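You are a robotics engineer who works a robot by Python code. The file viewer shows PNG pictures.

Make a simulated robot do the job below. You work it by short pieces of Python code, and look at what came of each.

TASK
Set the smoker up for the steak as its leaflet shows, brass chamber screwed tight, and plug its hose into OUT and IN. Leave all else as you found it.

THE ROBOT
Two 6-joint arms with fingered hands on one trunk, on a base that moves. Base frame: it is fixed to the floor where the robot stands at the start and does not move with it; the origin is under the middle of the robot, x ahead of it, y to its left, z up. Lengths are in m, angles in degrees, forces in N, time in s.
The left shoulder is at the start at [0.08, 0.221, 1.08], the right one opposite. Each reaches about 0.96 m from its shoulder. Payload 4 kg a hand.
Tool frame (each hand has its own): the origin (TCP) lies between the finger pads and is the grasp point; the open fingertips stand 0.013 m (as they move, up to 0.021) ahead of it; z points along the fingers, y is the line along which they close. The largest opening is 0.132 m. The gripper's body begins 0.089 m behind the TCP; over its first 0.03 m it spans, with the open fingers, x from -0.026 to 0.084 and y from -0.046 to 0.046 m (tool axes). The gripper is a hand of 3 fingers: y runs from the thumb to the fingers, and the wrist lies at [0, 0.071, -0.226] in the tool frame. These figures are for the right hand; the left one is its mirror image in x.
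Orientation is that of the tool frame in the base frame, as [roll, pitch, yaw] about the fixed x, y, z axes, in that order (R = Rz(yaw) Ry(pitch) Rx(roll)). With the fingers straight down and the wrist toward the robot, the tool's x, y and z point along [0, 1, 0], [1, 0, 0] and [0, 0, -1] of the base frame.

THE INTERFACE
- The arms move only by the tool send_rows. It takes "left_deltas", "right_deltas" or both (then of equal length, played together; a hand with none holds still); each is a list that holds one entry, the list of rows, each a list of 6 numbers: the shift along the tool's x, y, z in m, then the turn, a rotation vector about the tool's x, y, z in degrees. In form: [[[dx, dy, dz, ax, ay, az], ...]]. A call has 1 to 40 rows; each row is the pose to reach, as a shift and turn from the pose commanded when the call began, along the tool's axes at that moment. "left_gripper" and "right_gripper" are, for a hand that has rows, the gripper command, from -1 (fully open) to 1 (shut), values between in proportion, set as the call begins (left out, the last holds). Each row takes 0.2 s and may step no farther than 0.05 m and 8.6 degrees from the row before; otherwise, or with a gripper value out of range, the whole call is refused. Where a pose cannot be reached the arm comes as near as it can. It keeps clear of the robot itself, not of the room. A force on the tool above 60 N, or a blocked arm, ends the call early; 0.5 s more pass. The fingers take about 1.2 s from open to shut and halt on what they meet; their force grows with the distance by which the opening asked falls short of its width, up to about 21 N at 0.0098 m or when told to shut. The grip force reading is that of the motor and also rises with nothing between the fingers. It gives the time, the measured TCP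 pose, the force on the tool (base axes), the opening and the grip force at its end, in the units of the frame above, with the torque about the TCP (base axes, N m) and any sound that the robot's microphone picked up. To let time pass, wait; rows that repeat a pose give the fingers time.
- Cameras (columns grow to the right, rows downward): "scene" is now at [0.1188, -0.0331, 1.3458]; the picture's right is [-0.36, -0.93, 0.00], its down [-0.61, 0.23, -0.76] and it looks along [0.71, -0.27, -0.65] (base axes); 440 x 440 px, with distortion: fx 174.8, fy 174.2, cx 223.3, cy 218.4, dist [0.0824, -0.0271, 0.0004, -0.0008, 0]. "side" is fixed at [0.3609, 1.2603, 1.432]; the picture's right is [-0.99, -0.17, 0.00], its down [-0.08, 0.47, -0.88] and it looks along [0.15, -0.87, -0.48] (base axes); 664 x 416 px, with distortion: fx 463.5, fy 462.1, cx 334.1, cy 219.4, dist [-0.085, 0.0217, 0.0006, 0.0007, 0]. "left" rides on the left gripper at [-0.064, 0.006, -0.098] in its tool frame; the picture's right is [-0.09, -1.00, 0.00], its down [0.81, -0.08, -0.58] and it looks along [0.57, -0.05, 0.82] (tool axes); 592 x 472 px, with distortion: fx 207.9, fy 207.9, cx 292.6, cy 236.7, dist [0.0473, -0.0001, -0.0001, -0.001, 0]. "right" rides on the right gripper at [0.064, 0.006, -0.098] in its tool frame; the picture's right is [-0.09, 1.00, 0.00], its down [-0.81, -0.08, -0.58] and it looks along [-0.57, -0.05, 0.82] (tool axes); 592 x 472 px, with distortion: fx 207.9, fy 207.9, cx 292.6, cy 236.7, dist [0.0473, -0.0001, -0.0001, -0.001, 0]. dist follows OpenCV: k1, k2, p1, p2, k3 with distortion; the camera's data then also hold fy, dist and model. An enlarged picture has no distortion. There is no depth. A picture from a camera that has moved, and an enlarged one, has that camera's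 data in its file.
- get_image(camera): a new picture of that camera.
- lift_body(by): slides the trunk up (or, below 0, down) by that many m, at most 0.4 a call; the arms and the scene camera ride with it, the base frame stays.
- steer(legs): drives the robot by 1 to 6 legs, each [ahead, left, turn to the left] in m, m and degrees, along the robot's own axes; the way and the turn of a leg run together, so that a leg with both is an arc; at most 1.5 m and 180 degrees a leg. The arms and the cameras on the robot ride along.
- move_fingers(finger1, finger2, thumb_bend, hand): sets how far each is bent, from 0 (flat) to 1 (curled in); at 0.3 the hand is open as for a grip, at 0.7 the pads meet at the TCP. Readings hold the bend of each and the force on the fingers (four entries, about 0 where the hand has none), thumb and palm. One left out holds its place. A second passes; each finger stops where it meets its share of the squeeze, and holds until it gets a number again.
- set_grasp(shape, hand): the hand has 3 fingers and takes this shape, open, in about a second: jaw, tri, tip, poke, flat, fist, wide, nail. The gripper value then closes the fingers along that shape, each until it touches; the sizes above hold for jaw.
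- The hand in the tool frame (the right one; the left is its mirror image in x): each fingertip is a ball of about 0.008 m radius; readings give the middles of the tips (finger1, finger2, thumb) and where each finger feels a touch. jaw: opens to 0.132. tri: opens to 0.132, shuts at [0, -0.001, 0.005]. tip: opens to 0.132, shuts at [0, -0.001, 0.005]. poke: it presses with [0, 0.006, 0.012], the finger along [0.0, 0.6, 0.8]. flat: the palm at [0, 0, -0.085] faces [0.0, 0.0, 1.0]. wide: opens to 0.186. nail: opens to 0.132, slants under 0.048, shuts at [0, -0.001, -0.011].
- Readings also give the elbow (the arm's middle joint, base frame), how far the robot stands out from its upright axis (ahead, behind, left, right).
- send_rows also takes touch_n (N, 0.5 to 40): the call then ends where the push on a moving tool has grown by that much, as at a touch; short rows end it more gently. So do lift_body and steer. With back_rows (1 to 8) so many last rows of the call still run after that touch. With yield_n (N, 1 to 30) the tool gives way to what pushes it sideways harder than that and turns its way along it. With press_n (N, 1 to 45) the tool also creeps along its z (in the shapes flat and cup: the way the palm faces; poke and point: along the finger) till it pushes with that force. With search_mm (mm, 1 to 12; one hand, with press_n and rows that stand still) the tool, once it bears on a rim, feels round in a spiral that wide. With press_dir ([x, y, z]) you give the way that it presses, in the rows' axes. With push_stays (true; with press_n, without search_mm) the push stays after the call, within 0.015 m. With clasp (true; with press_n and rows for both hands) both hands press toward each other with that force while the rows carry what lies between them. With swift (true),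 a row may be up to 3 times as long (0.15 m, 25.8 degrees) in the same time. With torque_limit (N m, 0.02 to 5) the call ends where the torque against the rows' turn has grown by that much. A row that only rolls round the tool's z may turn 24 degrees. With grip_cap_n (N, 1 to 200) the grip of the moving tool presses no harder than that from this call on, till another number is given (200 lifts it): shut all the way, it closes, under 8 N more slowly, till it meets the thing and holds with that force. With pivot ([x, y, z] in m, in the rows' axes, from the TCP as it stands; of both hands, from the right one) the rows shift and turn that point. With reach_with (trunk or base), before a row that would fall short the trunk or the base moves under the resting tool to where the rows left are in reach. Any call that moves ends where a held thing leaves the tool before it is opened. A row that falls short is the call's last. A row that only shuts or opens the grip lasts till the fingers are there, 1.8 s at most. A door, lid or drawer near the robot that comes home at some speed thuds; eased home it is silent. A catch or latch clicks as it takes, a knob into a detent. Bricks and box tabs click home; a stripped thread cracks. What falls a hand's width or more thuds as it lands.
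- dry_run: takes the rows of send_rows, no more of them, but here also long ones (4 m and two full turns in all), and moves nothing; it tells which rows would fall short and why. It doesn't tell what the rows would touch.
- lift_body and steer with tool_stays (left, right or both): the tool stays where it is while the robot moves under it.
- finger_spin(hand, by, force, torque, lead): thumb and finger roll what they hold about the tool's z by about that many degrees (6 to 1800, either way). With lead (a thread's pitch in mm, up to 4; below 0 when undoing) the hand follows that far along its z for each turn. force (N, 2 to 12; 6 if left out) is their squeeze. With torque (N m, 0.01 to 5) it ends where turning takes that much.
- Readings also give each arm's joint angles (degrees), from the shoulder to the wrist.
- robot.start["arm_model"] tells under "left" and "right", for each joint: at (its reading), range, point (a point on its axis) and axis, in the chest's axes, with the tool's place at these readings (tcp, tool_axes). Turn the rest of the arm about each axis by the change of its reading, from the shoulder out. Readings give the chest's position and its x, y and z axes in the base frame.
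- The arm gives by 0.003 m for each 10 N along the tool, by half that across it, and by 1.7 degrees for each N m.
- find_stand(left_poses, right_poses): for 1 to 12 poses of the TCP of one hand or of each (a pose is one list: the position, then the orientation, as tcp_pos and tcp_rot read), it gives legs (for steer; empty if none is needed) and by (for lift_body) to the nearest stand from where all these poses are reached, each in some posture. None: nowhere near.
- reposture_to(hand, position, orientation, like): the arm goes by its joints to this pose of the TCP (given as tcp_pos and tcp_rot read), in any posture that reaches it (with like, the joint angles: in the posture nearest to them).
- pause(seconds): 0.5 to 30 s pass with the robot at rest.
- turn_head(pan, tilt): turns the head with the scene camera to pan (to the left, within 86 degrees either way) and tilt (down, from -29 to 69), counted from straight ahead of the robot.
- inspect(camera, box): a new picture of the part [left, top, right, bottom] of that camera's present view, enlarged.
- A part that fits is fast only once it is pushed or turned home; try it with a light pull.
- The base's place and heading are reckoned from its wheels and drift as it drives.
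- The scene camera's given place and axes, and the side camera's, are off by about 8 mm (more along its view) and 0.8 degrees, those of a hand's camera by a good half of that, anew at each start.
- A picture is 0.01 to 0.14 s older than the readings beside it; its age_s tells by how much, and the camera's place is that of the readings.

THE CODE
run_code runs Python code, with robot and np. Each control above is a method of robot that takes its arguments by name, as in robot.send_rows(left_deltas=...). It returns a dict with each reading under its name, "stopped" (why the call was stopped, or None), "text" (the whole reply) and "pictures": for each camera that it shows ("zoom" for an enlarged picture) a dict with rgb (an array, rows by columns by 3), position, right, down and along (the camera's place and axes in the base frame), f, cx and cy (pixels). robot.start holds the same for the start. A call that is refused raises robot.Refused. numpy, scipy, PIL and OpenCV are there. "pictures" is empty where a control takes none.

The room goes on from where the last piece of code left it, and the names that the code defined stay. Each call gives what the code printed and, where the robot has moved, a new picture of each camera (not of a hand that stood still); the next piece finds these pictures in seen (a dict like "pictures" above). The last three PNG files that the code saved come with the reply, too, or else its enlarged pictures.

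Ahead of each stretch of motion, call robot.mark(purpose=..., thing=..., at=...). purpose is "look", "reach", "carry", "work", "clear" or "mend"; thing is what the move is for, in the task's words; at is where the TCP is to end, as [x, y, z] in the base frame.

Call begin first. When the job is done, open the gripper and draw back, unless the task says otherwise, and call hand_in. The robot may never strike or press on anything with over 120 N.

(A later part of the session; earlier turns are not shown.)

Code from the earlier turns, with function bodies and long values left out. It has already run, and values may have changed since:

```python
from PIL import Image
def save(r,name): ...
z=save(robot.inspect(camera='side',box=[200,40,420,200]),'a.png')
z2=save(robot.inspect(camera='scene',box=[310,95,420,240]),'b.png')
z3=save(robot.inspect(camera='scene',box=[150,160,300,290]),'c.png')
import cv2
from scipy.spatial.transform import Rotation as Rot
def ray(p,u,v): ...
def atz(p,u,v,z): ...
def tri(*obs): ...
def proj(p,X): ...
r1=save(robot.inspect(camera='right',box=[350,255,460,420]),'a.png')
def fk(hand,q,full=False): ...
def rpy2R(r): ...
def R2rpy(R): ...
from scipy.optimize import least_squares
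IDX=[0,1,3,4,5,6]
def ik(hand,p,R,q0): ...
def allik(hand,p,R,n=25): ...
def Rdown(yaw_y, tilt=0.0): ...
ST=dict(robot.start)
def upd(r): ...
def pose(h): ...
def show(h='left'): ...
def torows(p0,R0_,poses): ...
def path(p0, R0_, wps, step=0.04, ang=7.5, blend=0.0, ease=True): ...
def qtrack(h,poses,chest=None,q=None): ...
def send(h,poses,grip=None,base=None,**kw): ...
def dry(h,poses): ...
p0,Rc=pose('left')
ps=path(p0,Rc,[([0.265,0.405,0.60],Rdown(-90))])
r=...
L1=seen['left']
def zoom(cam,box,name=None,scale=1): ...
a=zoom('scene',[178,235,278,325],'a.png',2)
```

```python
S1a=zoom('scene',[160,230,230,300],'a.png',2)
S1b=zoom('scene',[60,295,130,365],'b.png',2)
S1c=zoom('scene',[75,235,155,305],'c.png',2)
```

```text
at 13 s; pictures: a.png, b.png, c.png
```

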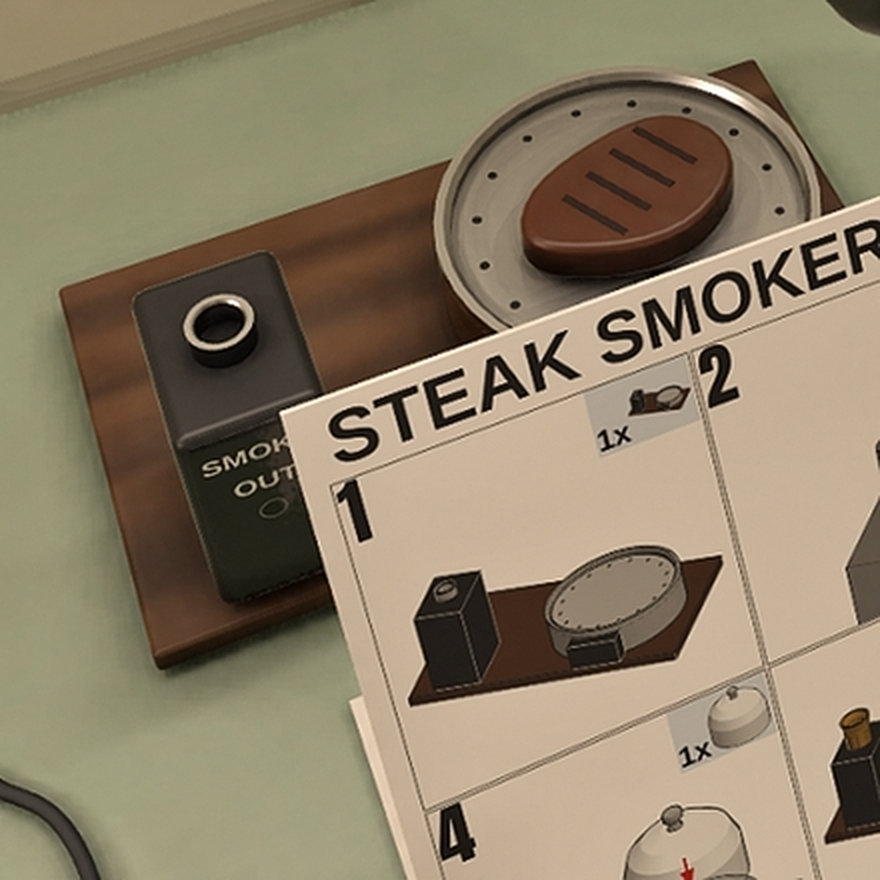

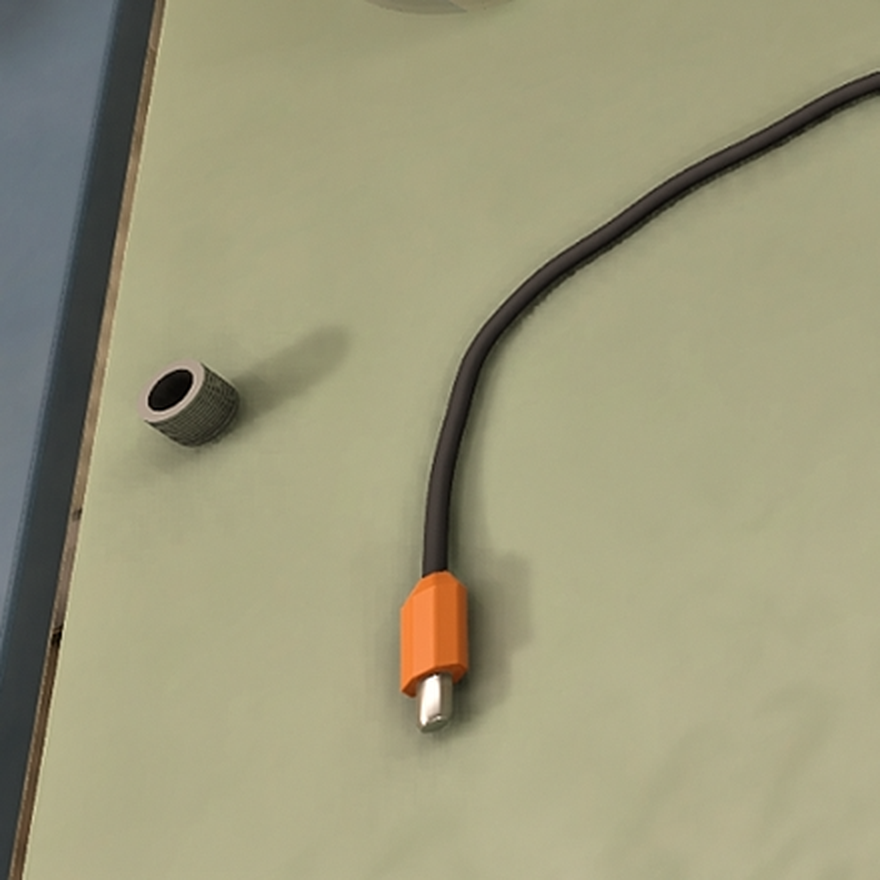

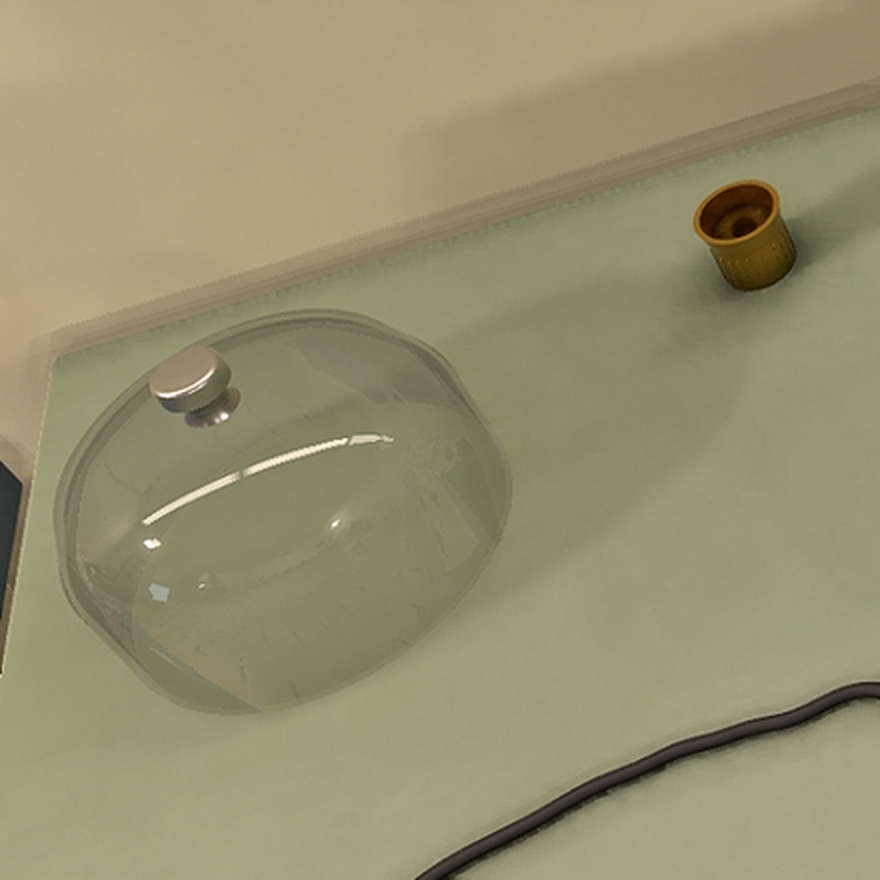

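```python
D1a=zoom('side',[270,45,400,140],'a.png',1.5)
L1a=zoom('left',[235,280,335,365],'b.png',1.5)
L1b=zoom('left',[160,360,300,472],'c.png',1.5)
```

```text
at 13 s; pictures: a.png, b.png, c.png
```

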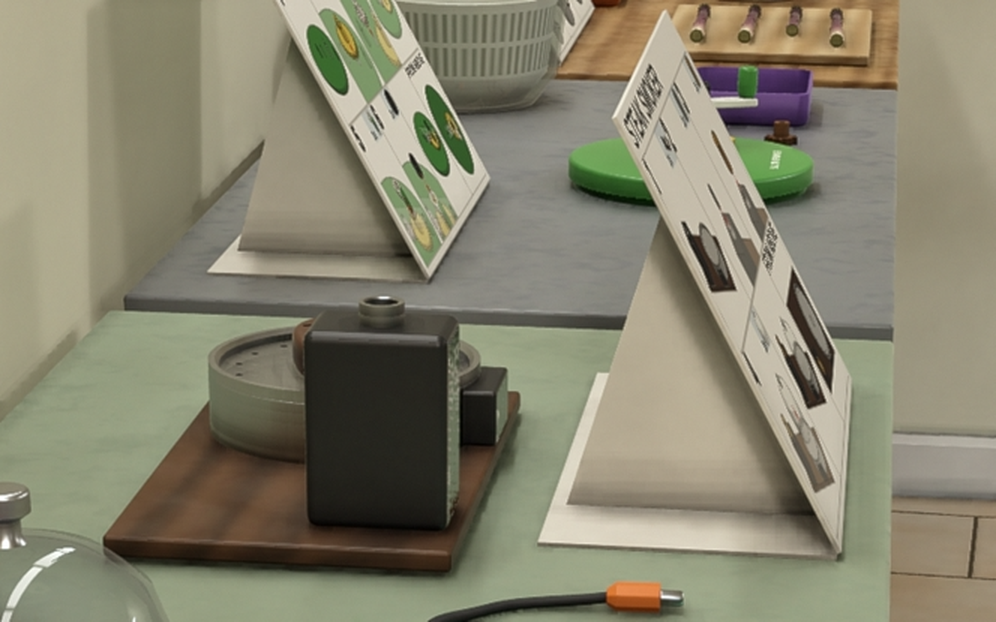

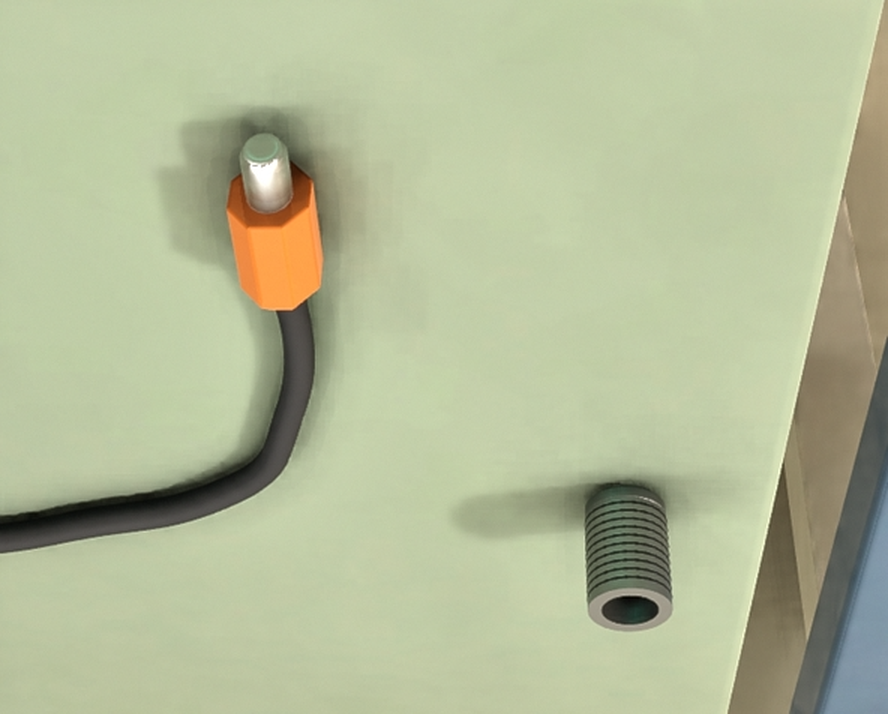

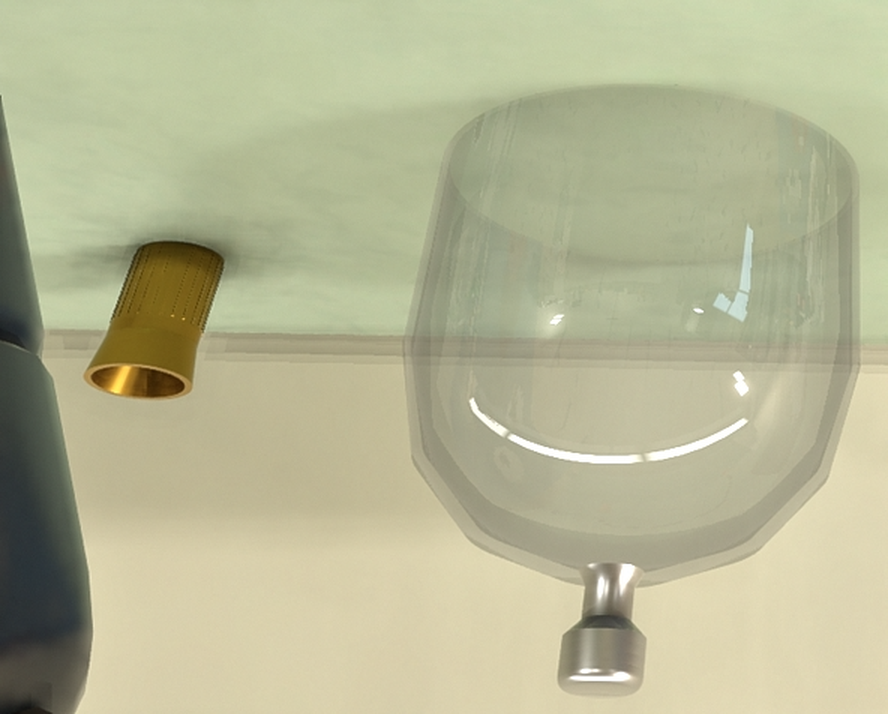

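```python
OBS=[]  # (point, pic, cam, stand, u, v, sigma_px)
def ob(n,p,cam,stand,U,V,s=1,sig=1.5): OBS.append((n,{k:v for k,v in p.items() if k!='rgb'},cam,stand,(U+.5)/s-.5,(V+.5)/s-.5,sig))
LF=a
for n,lst in {
 'filter':[(z3,'scene',0,87,236,1),(z,'side',0,352,335,1),(S1b,'scene',1,171,390,2),(L1a,'left',1,630,609,1.5)],
 'tipA':[(z3,'scene',0,182,299,1),(z,'side',0,468,329,1),(S1b,'scene',1,432,722,2),(L1a,'left',1,262,148,1.5)],
 'knob':[(z3,'scene',0,104,73,1),(z,'side',0,201,211,1),(S1c,'scene',1,186,371,2),(L1b,'left',1,600,683,1.5)],
 'brass':[(z3,'scene',0,209,78,1),(z,'side',0,183,231,1),(S1c,'scene',1,738,212,2),(L1b,'left',1,138,379,1.5)],
 'neck':[(z3,'scene',0,368,55,1),(S1a,'scene',1,217,319,2),(D1a,'side',0,382,301,1.5)],
 'boardFL':[(S1a,'scene',1,156,659,2),(D1a,'side',0,451,557,1.5)],
 'boardBL':[(S1a,'scene',1,60,290,2),(D1a,'side',0,104,541,1.5)],
 'leafTL':[(S1a,'scene',1,280,410,2),(D1a,'side',0,614,118,1.5)],
 'standBL':[(S1a,'scene',1,351,700,2),(D1a,'side',0,538,541,1.5)],
 'leafBL':[(LF,'scene',1,190,800,2),(D1a,'side',0,838,556,1.5),(r1,'right',0,218,50,1),(z2,'scene',0,80,415,1)],
 'leafBR':[(LF,'scene',1,836,490,2),(D1a,'side',0,851,375,1.5),(r1,'right',0,189,295,1),(z2,'scene',0,285,337,1)],
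 'tableFL':[(z3,'scene',0,114,420,1),(z,'side',0,549,375,1),(L1,'left',1,343,246,1)],
 'tableBL':[(z3,'scene',0,19,117,1),(z,'side',0,38,348,1),(S1c,'scene',1,55,357,2)],
}.items():
    for p,cam,st,U,V,s in lst: ob(n,p,cam,st,U,V,s)
CAMS=['scene','side','left','right']; CAL={c:np.zeros(6) for c in CAMS}; ODO={}; PT={}
CUR=1  # stand whose odometry frame is the reference
def corr(p,cam,stand=None,cal=None,odo=None):
    cal=CAL[cam] if cal is None else cal
    M=np.c_[p['right'],p['down'],p['along']]; u_,_,vt=np.linalg.svd(M); M=u_@vt
    pos=np.array(p['position'])+M@cal[:3]; M=M@Rot.from_rotvec(cal[3:]).as_matrix()
    if stand is not None and stand!=CUR:
        o=ODO.get(stand,np.zeros(3)) if odo is None else odo
        Rz=Rot.from_rotvec([0,0,o[2]]).as_matrix(); c0=np.array([0,-0.4,0]); pos=Rz@(pos-c0)+c0+[o[0],o[1],0]; M=Rz@M
    q=dict(p); q.update(position=pos,right=M[:,0],down=M[:,1],along=M[:,2]); return q
def nxy(p,u,v):
    if p.get('dist') is not None:
        K=np.array([[p['f'],0,p['cx']],[0,p.get('fy',p['f']),p['cy']],[0,0,1.]])
        return cv2.undistortPointsIter(np.array([[[u,v]]],float),K,np.array(p['dist'],float),None,None,(3,100,1e-10))[0,0]
    return np.array([(u-p['cx'])/p['f'],(v-p['cy'])/p.get('fy',p['f'])])
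EXTRA=[]
def ba(verbose=True):
    names=sorted({o[0] for o in OBS}); stands=sorted({o[3] for o in OBS}-{CUR})
    for n in names:
        if n not in PT: PT[n]=tri(*[(corr(o[1],o[2],o[3]),o[4],o[5]) for o in OBS if o[0]==n])[0]
    XY=[nxy(o[1],o[4],o[5]) for o in OBS]
    x0=np.concatenate([CAL[c] for c in CAMS]+[ODO.get(s,np.zeros(3)) for s in stands]+[PT[n] for n in names])
    def un(x):
        cal={c:x[6*i:6*i+6] for i,c in enumerate(CAMS)}; k=24
        odo={s:x[k+3*i:k+3*i+3] for i,s in enumerate(stands)}; k+=3*len(stands)
        return cal,odo,{n:x[k+3*i:k+3*i+3] for i,n in enumerate(names)}
    def f(x):
        cal,odo,pt=un(x); r=[]; cache={}
        for o,xy in zip(OBS,XY):
            key=(o[2],o[3],tuple(o[1]['position']),tuple(o[1]['along']))
            if key not in cache: cache[key]=corr(o[1],o[2],o[3],cal[o[2]],odo.get(o[3]))
            q=cache[key]; d=pt[o[0]]-q['position']; dz=d@q['along']
            sg=np.hypot(o[6]/o[1]['f'],0.0004/np.linalg.norm(d))
            r+=list((np.array([d@q['right'],d@q['down']])/dz-xy)/sg)
        for c in CAMS:
            k=1 if c in('scene','side') else .55
            r+=list(cal[c]/np.array([.005,.005,.008,.009,.009,.009])/k)
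        for s in stands: r+=list(odo[s]/[.008,.008,.008])
        for e in EXTRA: r+=list(np.atleast_1d(e(cal,odo,pt)))
        return np.array(r)
    s=least_squares(f,x0,x_scale=0.01,loss='soft_l1',f_scale=2); cal,odo,pt=un(s.x); CAL.update(cal);ODO.update(odo);PT.update(pt)
    if verbose:
        cov=np.linalg.inv(s.jac.T@s.jac); sd=un(np.sqrt(np.diag(cov)))[2]
        for c in CAMS: print(c,(cal[c][:3]*1000).round(1),np.degrees(cal[c][3:]).round(2))
        print({k:v.round(4) for k,v in odo.items()})
        for n in names: print(n,pt[n].round(4),'sd',(sd[n]*1000).round(1),[round(float(np.hypot(*s.fun[2*i:2*i+2])),1) for i,o in enumerate(OBS) if o[0]==n])
ba()
```

```text
scene [ -2.7  -0.1 -13. ] [-0.02  0.34  0.35]
side [ 3.8  0.4 -5.2] [-0.54  0.2  -0.45]
left [-0.7  0.7  7.5] [ 0.08 -0.13 -0.2 ]
right [-0.1  1.   0.4] [-0.03 -0.04  0.06]
{0: array([-0.0022,  0.0005, -0.0004])}
boardBL [ 0.8922 -0.4582  0.8592] sd [5.  3.5 5. ] [0.3, 0.3]
boardFL [ 0.6742 -0.4686  0.8594] sd [4.3 3.1 4.7] [0.2, 0.2]
brass [ 0.9448 -0.3453  0.8884] sd [5.2 3.5 4.7] [0.9, 0.6, 0.5, 0.3]
filter [ 0.6289 -0.0489  0.8716] sd [4.4 3.1 4. ] [0.8, 0.5, 0.5, 0.5]
knob [ 0.8429 -0.1369  0.9887] sd [4.6 3.2 4.1] [0.3, 0.4, 0.1, 0.2]
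leafBL [ 0.4413 -0.5516  0.8486] sd [3.8 3.  5. ] [0.1, 0.3, 0.3, 1.1]
leafBR [ 0.46   -0.9668  0.8533] sd [4.3 4.4 5.6] [0.3, 0.8, 0.2, 1.5]
leafTL [ 0.5904 -0.5429  1.1095] sd [3.7 3.  4.3] [0.3, 0.4]
neck [ 0.7289 -0.5289  0.9989] sd [4.2 3.2 4.5] [0.4, 0.3, 0.5]
standBL [ 0.6309 -0.5421  0.8488] sd [4.3 3.1 4.9] [0.1, 0.2]
tableBL [1.0198 0.0053 0.8436] sd [5.6 4.  4.8] [0.4, 0.3, 0.1]
tableFL [ 0.3822 -0.0253  0.8469] sd [4.1 3.3 4.4] [0.8, 1.2, 0.2]
tipA [ 0.4949 -0.1365  0.8531] sd [4.  2.8 4.1] [0.5, 0.2, 0.5, 0.4]
at 13 s; pictures: none, as the robot has not moved
```

```python
q0=np.array(ST['left_joint angles'])
for bx,by,cz in [(0.24,-0.51,1.468),(0.24,-0.51,1.53)]:
    ch2=np.array([bx,by,cz]); print(ch2)
    for n,p,yy in [('filter',[0.629,-0.049,0.87],-90),('neck',[0.729,-0.529,1.02],-130),('brass',[0.945,-0.345,0.875],-130),('dome',[0.843,-0.137,0.98],-100),('plate',[0.79,-0.74,1.04],-150),('plate',[0.79,-0.74,1.04],-180),('plugB',[0.56,-0.43,0.86],90),('plugB',[0.56,-0.43,0.86],-90)]:
        q,e=ik('left',np.array(p)-ch2,Rdown(yy),q0 if yy<0 else [0,0,0,90,38,-90,90]); pts=fk('left',q,True)[2]+ch2
        print(n,yy,q[IDX].round(0),round(e,3),'elbow',pts[3].round(2),'wrist',pts[5].round(2))
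```

```text
[ 0.24  -0.51   1.468]
filter -90 [  29.   -4.  101.  -35.  -78. -117.] 0.0 elbow [ 0.33 -0.28  1.09] wrist [ 0.63 -0.12  1.1 ]
neck -130 [ -39.   17.  100.  -43. -110. -109.] 0.0 elbow [ 0.43 -0.38  1.12] wrist [ 0.68 -0.58  1.25]
brass -130 [ -11.   38.   42.  -39.  -64. -107.] 0.0 elbow [ 0.57 -0.34  1.2 ] wrist [ 0.9 -0.4  1.1]
dome -100 [   9.   23.   85.  -37.  -92. -116.] 0.0 elbow [ 0.5  -0.26  1.14] wrist [ 0.83 -0.21  1.21]
plate -150 [ -50.   45.   56.  -39.  -93. -105.] 0.0 elbow [ 0.51 -0.51  1.23] wrist [ 0.73 -0.78  1.27]
plate -180 [ -48.   39.   68.  -29.  -80. -133.] 0.0 elbow [ 0.49 -0.49  1.2 ] wrist [ 0.72 -0.74  1.27]
plugB 90 [-16. -20. 113.  39. -82. 105.] 0.0 elbow [ 0.23 -0.26  1.1 ] wrist [ 0.56 -0.36  1.09]
plugB -90 [ -40.  -11.  106.  -33. -115.  -60.] 0.07 elbow [ 0.29 -0.27  1.09] wrist [ 0.55 -0.49  1.08]
[ 0.24 -0.51  1.53]
filter -90 [  29.   -4.   90.  -37.  -69. -111.] 0.0 elbow [ 0.33 -0.28  1.15] wrist [ 0.63 -0.12  1.1 ]
neck -130 [ -39.   15.   93.  -41. -103. -102.] 0.0 elbow [ 0.42 -0.37  1.18] wrist [ 0.68 -0.58  1.25]
brass -130 [-11.  48.  12. -48. -48. -90.] 0.039 elbow [ 0.62 -0.35  1.31] wrist [ 0.89 -0.4   1.1 ]
dome -100 [   9.   22.   76.  -38.  -84. -110.] 0.0 elbow [ 0.49 -0.26  1.2 ] wrist [ 0.83 -0.21  1.21]
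plate -150 [-50.  45.  46. -39. -85. -99.] 0.0 elbow [ 0.51 -0.51  1.29] wrist [ 0.73 -0.78  1.27]
plate -180 [ -48.   38.   60.  -30.  -71. -129.] 0.0 elbow [ 0.49 -0.48  1.26] wrist [ 0.72 -0.74  1.27]
plugB 90 [-16. -19. 102.  40. -75.  98.] 0.0 elbow [ 0.24 -0.27  1.16] wrist [ 0.56 -0.36  1.09]
plugB -90 [ -41.   -8.   93.  -31. -111.  -53.] 0.0 elbow [ 0.31 -0.28  1.15] wrist [ 0.56 -0.5   1.09]
at 13 s; pictures: none, as the robot has not moved
```

```python
robot.mark(purpose='reach',thing='mesh filter',at=[0.51,-0.107,0.99])
r=upd(robot.steer(legs=[[0.245,0,0]])); show(); print(ST['robot x, y, heading'])
robot.mark(purpose='look',thing='smoker and its parts',at=ST['left_tcp_pos'])
r=upd(robot.turn_head(pan=8,tilt=60)); show()
```

```text
t 15.5 stop None | left p [0.5013, -0.1071, 0.9908] r [-179.9, -0.2, -0.7] F [-0.2, -0.3, -0.2] T [0.0, 0.01, 0.02] open 0.132 grip 0.0 q [31.8, -22.9, 0.0, 137.2, -33.0, -90.2, -129.3]
[0.2299, -0.5102, -0.6]
t 16.8 stop None | left p [0.5017, -0.1066, 0.9899] r [-179.9, -0.1, -0.7] F [0.3, 0.4, -0.1] T [-0.01, 0.0, 0.02] open 0.132 grip 0.0 q [31.7, -22.8, 0.0, 137.2, -33.1, -90.2, -129.3]
at 17 s; pictures: scene, right, left, side
```

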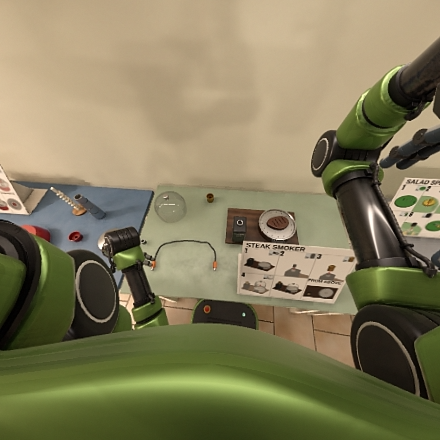

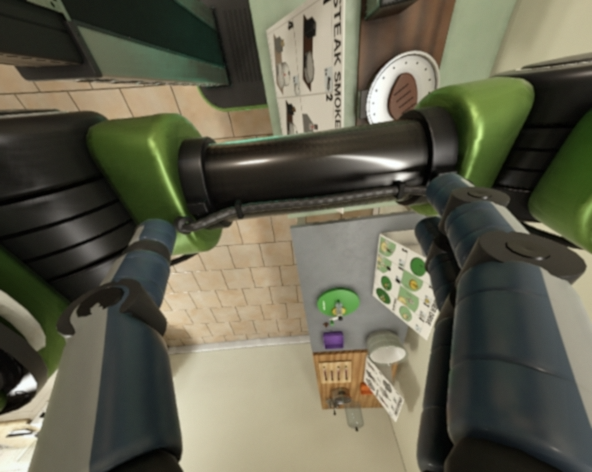

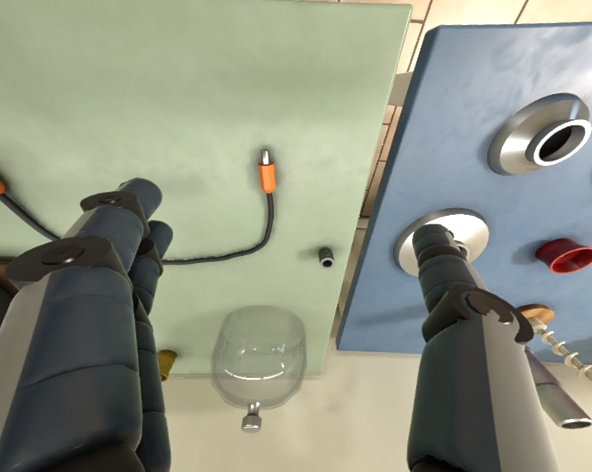

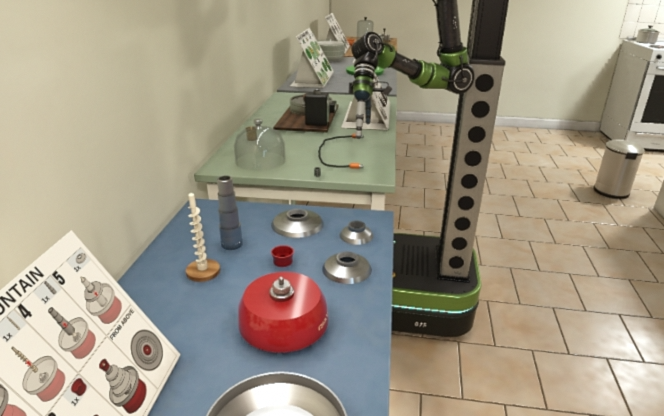

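```python
S2=seen['scene'];L2=seen['left'];R2=seen['right']
L2a=zoom('left',[245,140,365,275],'a.png',1.5)
S2a=zoom('scene',[222,195,302,275],'b.png',2)
S2b=zoom('scene',[145,180,235,280],'c.png',2)
```

```text
at 17 s; pictures: a.png, b.png, c.png
```

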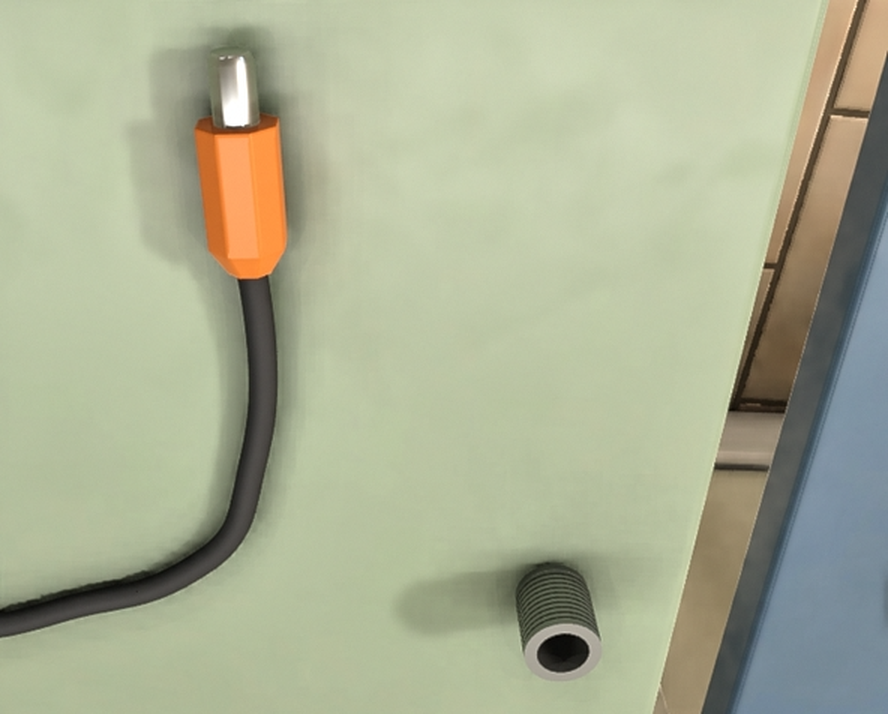

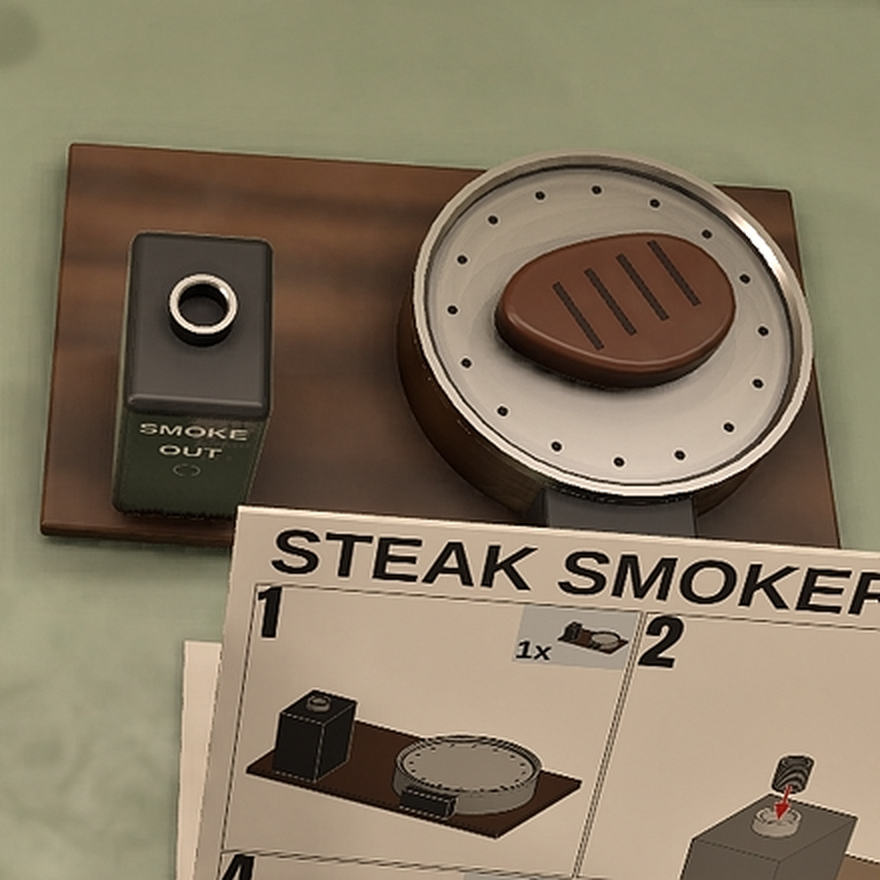

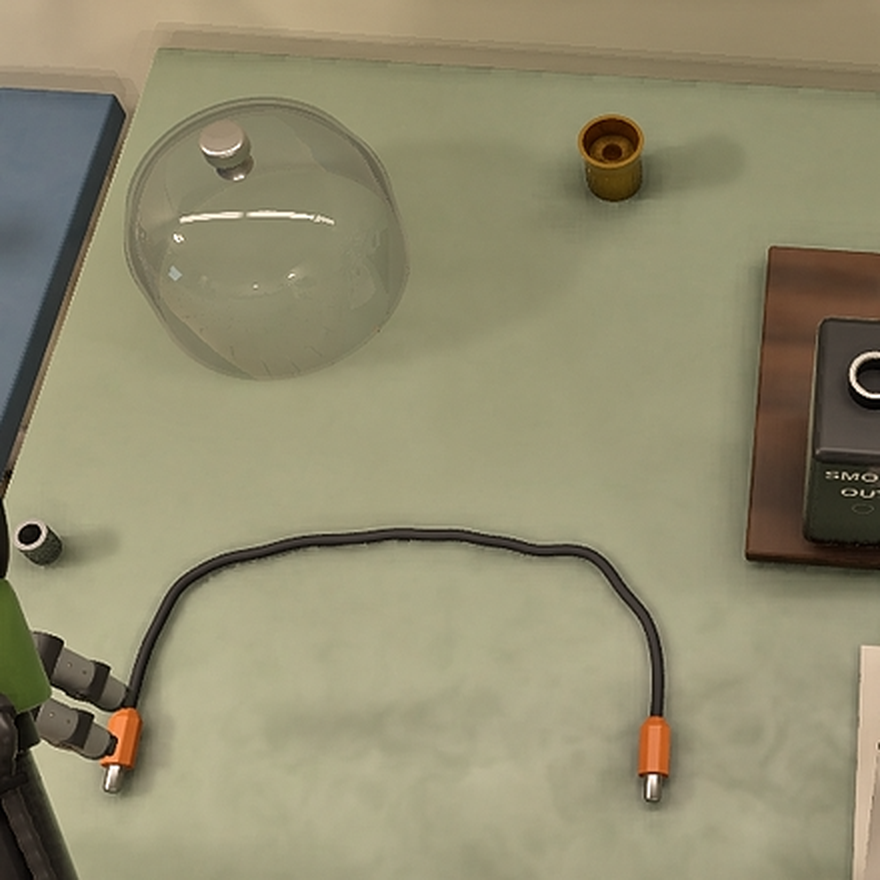

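```python
R2a=zoom('right',[320,0,460,130],'a.png',1.5)
L2b=zoom('left',[150,295,330,440],'b.png',1.5)
```

```text
at 17 s; pictures: a.png, b.png
```

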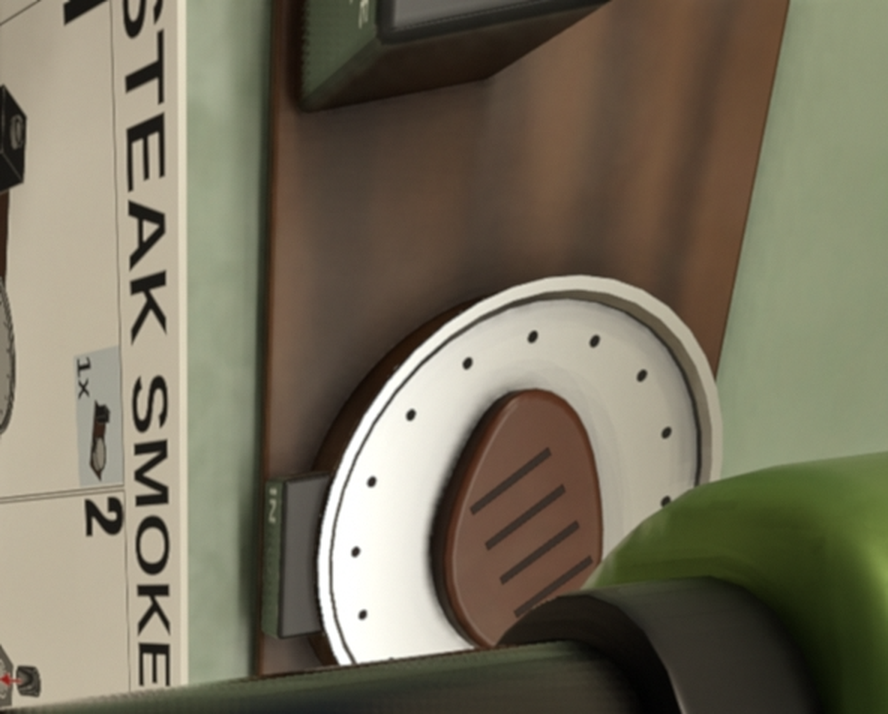

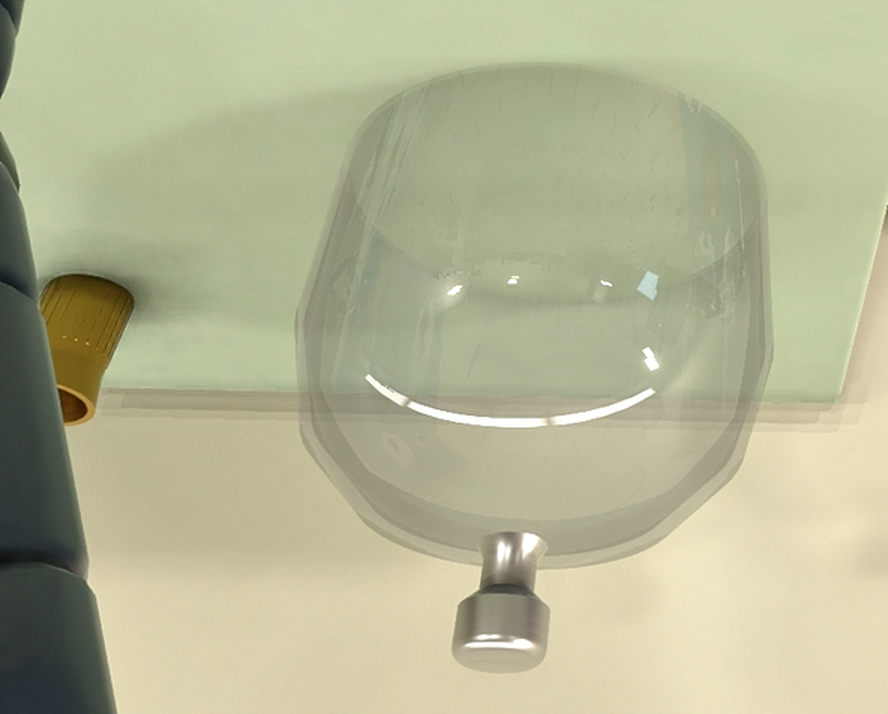

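```python
CUR=2
for n,p,cam,U,V,s in [('filter',L2a,'left',562,652,1.5),('filter',S2b,'scene',31,535,2),('tipA',L2a,'left',231,51,1.5),('tipA',S2b,'scene',112,789,2),
 ('knob',S2b,'scene',224,137,2),('knob',L2b,'left',498,657,1.5),('brass',S2b,'scene',610,140,2),('neck',S2a,'scene',202,303,2),
 ('boardFL',S2a,'scene',41,525,2),('boardFL',S2b,'scene',746,553,2),('boardBL',S2a,'scene',70,144,2),('leafTL',S2a,'scene',238,506,2),('standBL',S2a,'scene',185,641,2),
 ('tableBL',S2b,'scene',159,48,2),('tableBL',L2b,'left',840,402,1.5),('tableFL',L2,'left',412,5,1),
 ('boardBR',S2a,'scene',791,190,2),('out',S2a,'scene',186,470,2),('tipB',S2b,'scene',652,798,2),
 ('h1',S2a,'scene',452,310,2),('h1',R2a,'right',533,337,1.5),('h2',S2a,'scene',466,363,2),('h2',R2a,'right',467,363,1.5),('h3',S2a,'scene',502,411,2),('h3',R2a,'right',411,415,1.5),
 ('h4',S2a,'scene',556,446,2),('h4',R2a,'right',372,482,1.5),('h6',S2a,'scene',680,455,2),('h6',R2a,'right',363,615,1.5),('h0',S2a,'scene',462,260,2),('h0',R2a,'right',594,341,1.5),('hm1',S2a,'scene',493,220,2),('hm1',R2a,'right',641,376,1.5)]:
    ob(n,p,cam,2,U,V,s)
ob('boardBR',S1a,'scene',1,753,60,2); ob('out',S1a,'scene',1,273,508,2)
ob('tipB',z,'side',0,469,253); ob('tipB',z3,'scene',0,376,220)
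ba()
```

```text
scene [ -0.2   0.1 -15.5] [0.1  0.23 0.42]
side [ 4.4  1.2 -3.7] [-0.44  0.17 -0.21]
left [0.1 1.2 5.3] [ 0.04 -0.23 -0.25]
right [-0.3  1.8  1.3] [-0.17 -0.09  0.03]
{0: array([ 0.0001,  0.0025, -0.0026]), 1: array([ 0.0013,  0.0003, -0.0013])}
boardBL [ 0.8932 -0.4589  0.8625] sd [2.9 2.7 3.8] [0.3, 0.2, 0.1]
boardBR [ 0.9071 -0.8348  0.8681] sd [10.1  5.6 13.2] [0.2, 0.2]
boardFL [ 0.6757 -0.469   0.8617] sd [2.3 2.4 3.7] [0.2, 0.4, 0.4, 0.2]
brass [ 0.9458 -0.3459  0.8916] sd [3.2 2.8 3.5] [0.9, 0.8, 0.3, 0.6, 0.6]
filter [ 0.6307 -0.049   0.8735] sd [2.7 2.6 3.2] [0.6, 0.9, 0.4, 0.6, 0.4, 0.1]
h0 [ 0.8206 -0.6578  0.9067] sd [ 9.9  3.  16.7] [0.1, 0.0]
h1 [ 0.793  -0.6535  0.9054] sd [ 9.2  2.9 16.4] [0.2, 0.1]
h2 [ 0.7637 -0.6601  0.9078] sd [ 8.4  3.  16. ] [0.1, 0.0]
h3 [ 0.741  -0.6771  0.9067] sd [ 7.9  3.2 15.8] [0.0, 0.0]
h4 [ 0.7259 -0.7018  0.9072] sd [ 7.5  3.5 15.7] [0.0, 0.0]
h6 [ 0.7281 -0.7583  0.9074] sd [ 7.7  4.5 16. ] [0.1, 0.0]
hm1 [ 0.8458 -0.6731  0.9056] sd [10.7  3.3 17.1] [0.1, 0.0]
knob [ 0.8449 -0.1374  0.9915] sd [2.9 2.6 3. ] [0.3, 0.5, 0.3, 0.4, 0.4, 0.6]
leafBL [ 0.4425 -0.5521  0.8496] sd [2.  2.6 3.9] [0.1, 0.2, 0.4, 1.2]
leafBR [ 0.4602 -0.9671  0.8549] sd [2.5 3.9 4.3] [0.4, 0.8, 0.2, 1.7]
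leafTL [ 0.5906 -0.544   1.1113] sd [2.1 2.3 3.3] [0.6, 0.5, 0.2]
neck [ 0.7293 -0.5299  1.0011] sd [2.3 2.5 3.3] [0.7, 0.6, 0.4, 0.5]
out [ 0.6828 -0.5323  0.9296] sd [5.5 2.4 9.4] [0.2, 0.2]
standBL [ 0.6318 -0.5424  0.851 ] sd [2.2 2.4 3.8] [0.2, 0.3, 0.4]
tableBL [1.0214 0.0055 0.8481] sd [3.8 3.3 3.5] [0.7, 0.2, 0.6, 0.4, 0.9]
tableFL [ 0.3872 -0.025   0.8449] sd [2.5 2.7 3.7] [1.4, 1.9, 0.8, 0.8]
tipA [ 0.4962 -0.1365  0.855 ] sd [2.3 2.4 3.3] [0.7, 0.7, 0.5, 0.3, 0.5, 0.2]
tipB [ 0.5285 -0.4349  0.856 ] sd [2.3 2.7 3.9] [0.5, 0.7, 1.0]
at 17 s; pictures: none, as the robot has not moved
```

```python
def gv(w): return float(np.clip(1-2*w/0.132,-1,1))
robot.mark(purpose='reach',thing='mesh filter',at=[0.631,-0.049,0.873])
r=upd(robot.set_grasp(shape='tip',hand='left')); show()
p0,Rc=pose('left')
ps=path(p0,Rc,[([0.631,-0.049,0.915],Rdown(-90))],step=0.035)
r=send('left',ps,grip=gv(0.05)); print(ST['left_fingertips'],ST['left_bend'])
L3a=zoom('left',[220,150,370,300],'a.png',1.5)
```

```text
t 17.7 stop None | left p [0.5017, -0.1066, 0.9898] r [-179.9, -0.1, -0.7] F [0.7, -0.8, -0.3] T [-0.01, 0.04, 0.0] open 0.132 grip 0.0 q [31.7, -22.8, 0.0, 137.2, -33.1, -90.2, -129.3]
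t 20.0 stop None | left p [0.6307, -0.0477, 0.9143] r [-179.9, 0.1, -0.2] F [0.1, -0.1, 0.5] T [0.03, 0.03, 0.01] open 0.0495 grip 0.0 q [28.8, -3.0, 0.0, 107.3, -34.7, -83.7, -121.1]
[[-0.0127, 0.0328, 0.0064], [0.0125, 0.0332, 0.0064], [-0.0006, -0.0338, 0.0041]] [0.55, 0.55, 0.55]
at 20 s; pictures: scene, left, side, a.png
```

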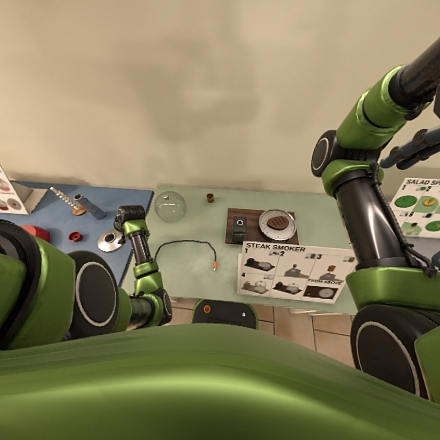

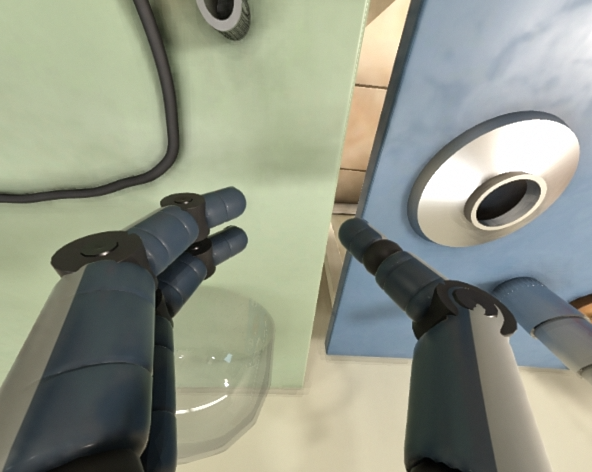

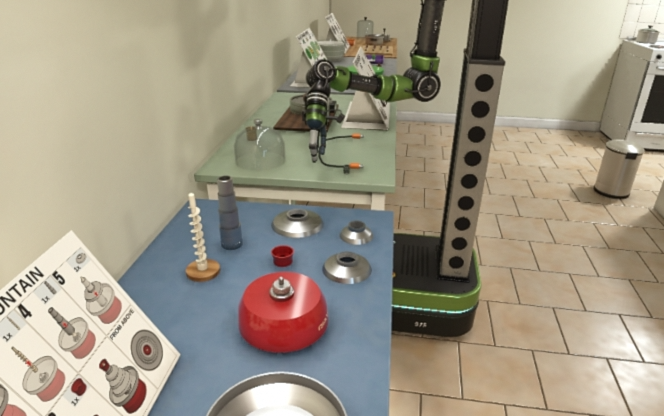

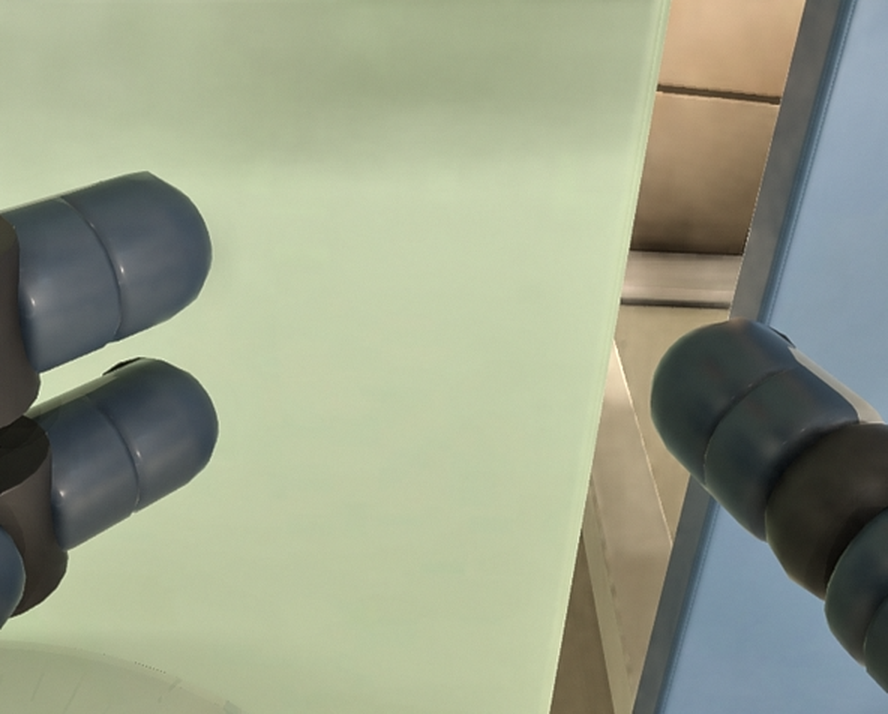

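```python
print(r['text'][-900:])
L3=seen['left']
L3b=zoom('left',[170,0,280,88],'a.png',1.5)
D3=zoom('side',[290,125,380,185],'b.png',1.5)
S3=zoom('scene',[120,180,230,290],'c.png',2)
```

```text
07.3, -34.7, -83.7, -121.1]
left_elbow: [0.3288, -0.2824, 1.0929]
right_tcp_pos: [0.4927, -0.7287, 1.5258]
right_tcp_rot: [-179.9, 0.0, 89.7]
right_wrist_force: [0.1, 0.5, -0.8]
right_ft_torque: [0.01, 0.0, 0.0]
right_opening: 0.1318
right_finger_force: 0.1
right_shape: jaw
right_bend: [0.3, 0.3, 0.3]
right_finger forces: [0.1, 0.0, 0.0, 0.0, 0.0, 0.0]
right_fingertips: [[0.0116, 0.0734, 0.0048], [-0.0121, 0.0742, 0.005], [0.0001, -0.0755, 0.0032]]
right_joint angles: [-0.7, 78.4, 0.0, 129.4, -0.5, 112.2, 0.4]
right_elbow: [0.6866, -0.7319, 1.4318]
left joints allow a turn about the tool's z of: [40.0, -50.0]
trunk travel left (down, up): [-0.723, 0.117]
robot x, y, heading: [0.2299, -0.5102, -0.6]
stands out: [0.527, 0.29, 0.536, 0.293]
chest position: [0.2366, -0.51, 1.4704]
chest axes: [[1.0, -0.0074, -0.0024], [0.0074, 1.0, -0.0004], [0.0024, 0.0004, 1.0]]
head pan, tilt: [8.0, 60.0]
at 20 s; pictures: a.png, b.png, c.png
```

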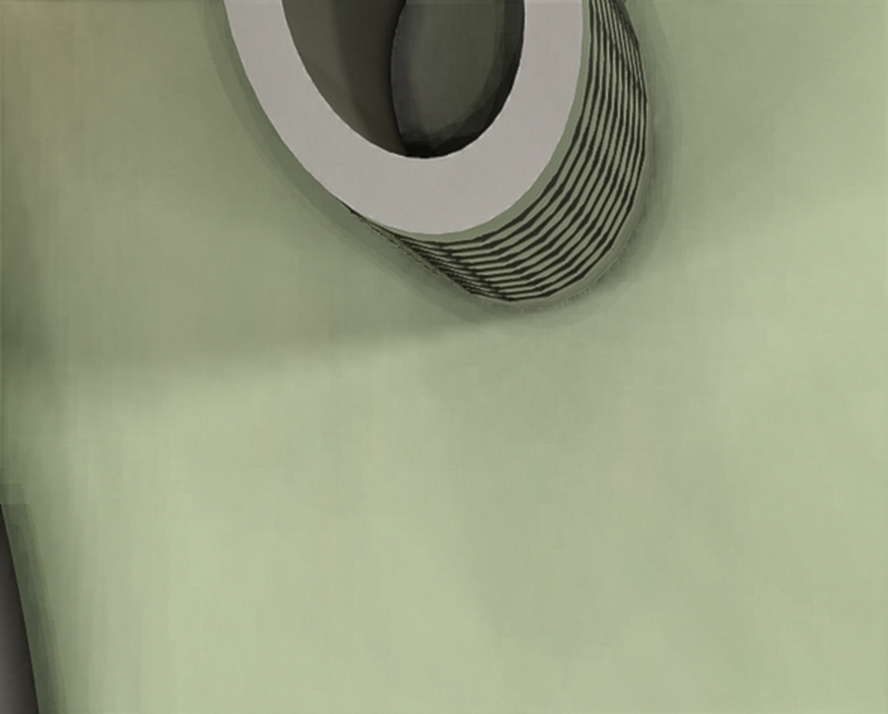

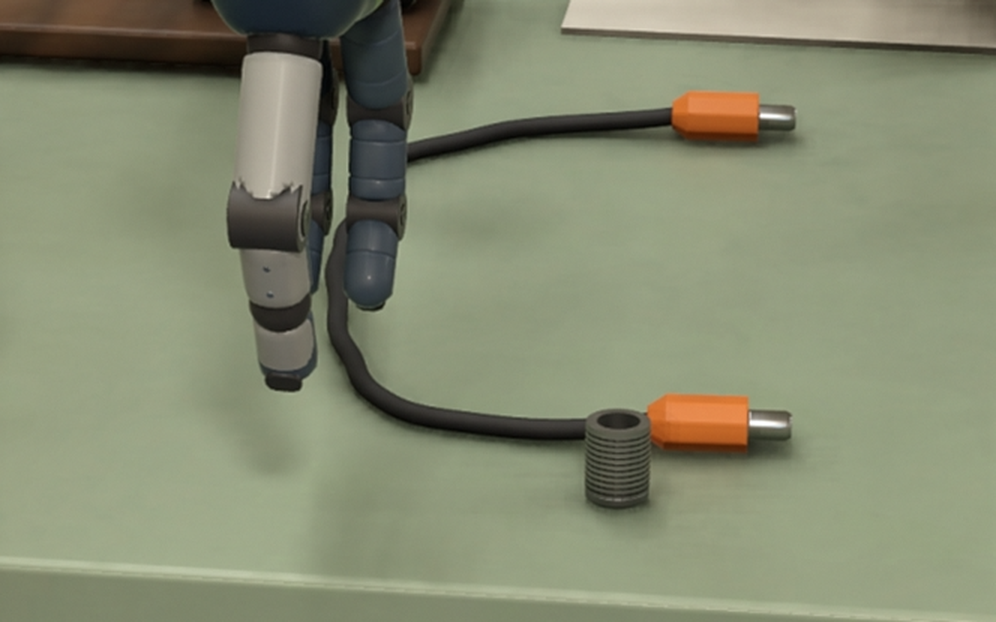

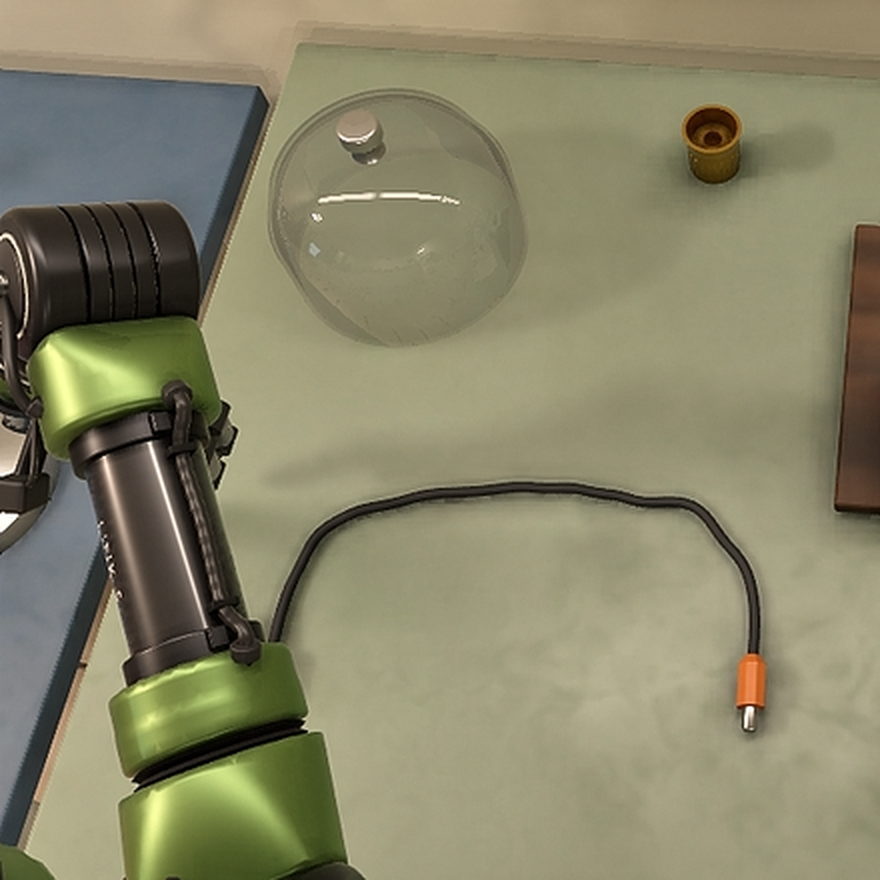

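```python
def C(p,cam,stand=None): return corr(p,cam,stand)
def uv(U,V,s): return (U+.5)/s-.5,(V+.5)/s-.5
def circ(p,pts,z,s=1.5):
    P=np.array([atz(p,*uv(U,V,s),z)[:2] for U,V in pts]); A=np.c_[2*P,np.ones(len(P))]; sol=np.linalg.lstsq(A,(P**2).sum(1),rcond=None)[0]
    c=sol[:2]; rr=np.sqrt(sol[2]+c@c); return c.round(4),round(rr,4),round(float(np.std(np.linalg.norm(P-c,axis=1))),5)
q=C(L3b,'left')
print(circ(q,[(224,2),(250,85),(300,160),(370,218),(435,234),(505,212),(555,140),(580,60),(583,5)],0.8735))
print(circ(q,[(283,2),(310,75),(360,135),(425,157),(480,140),(515,80),(524,10)],0.8735))
print('side',atz(C(D3,'side',0),*uv(617,420,1.5),0.8735), atz(C(D3,'side',0),*uv(617,495,1.5),0.847))
print('old',circ(C(L2a,'left'),[(524,652),(601,652),(562,624),(562,681)],0.8735))
pp,RR=pose('left')
for t in ST['left_fingertips']:
    X=pp+RR@np.array(t); print(((proj(C(L3a,'left'),X)+.5)*1.5).round(0),((proj(L3a,X)+.5)*1.5).round(0), 1.5*L3a['f']*0.008/np.linalg.norm(X-L3a['position']))
```

```text
(array([ 0.545, -0.088]), np.float64(0.0098), 8e-05)
(array([ 0.5451, -0.0879]), np.float64(0.0066), 5e-05)
side [ 0.54497381 -0.08750842  0.8735    ] [ 0.54501735 -0.09110649  0.847     ]
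old (array([ 0.6308, -0.0492]), np.float64(0.0098), 0.0)
[147. 201.] [156. 222.] 66.61522858993402
[158. 392.] [165. 403.] 60.26063361586776
[724. 358.] [708. 368.] 62.934797859281986
at 20 s; pictures: none, as the robot has not moved
```

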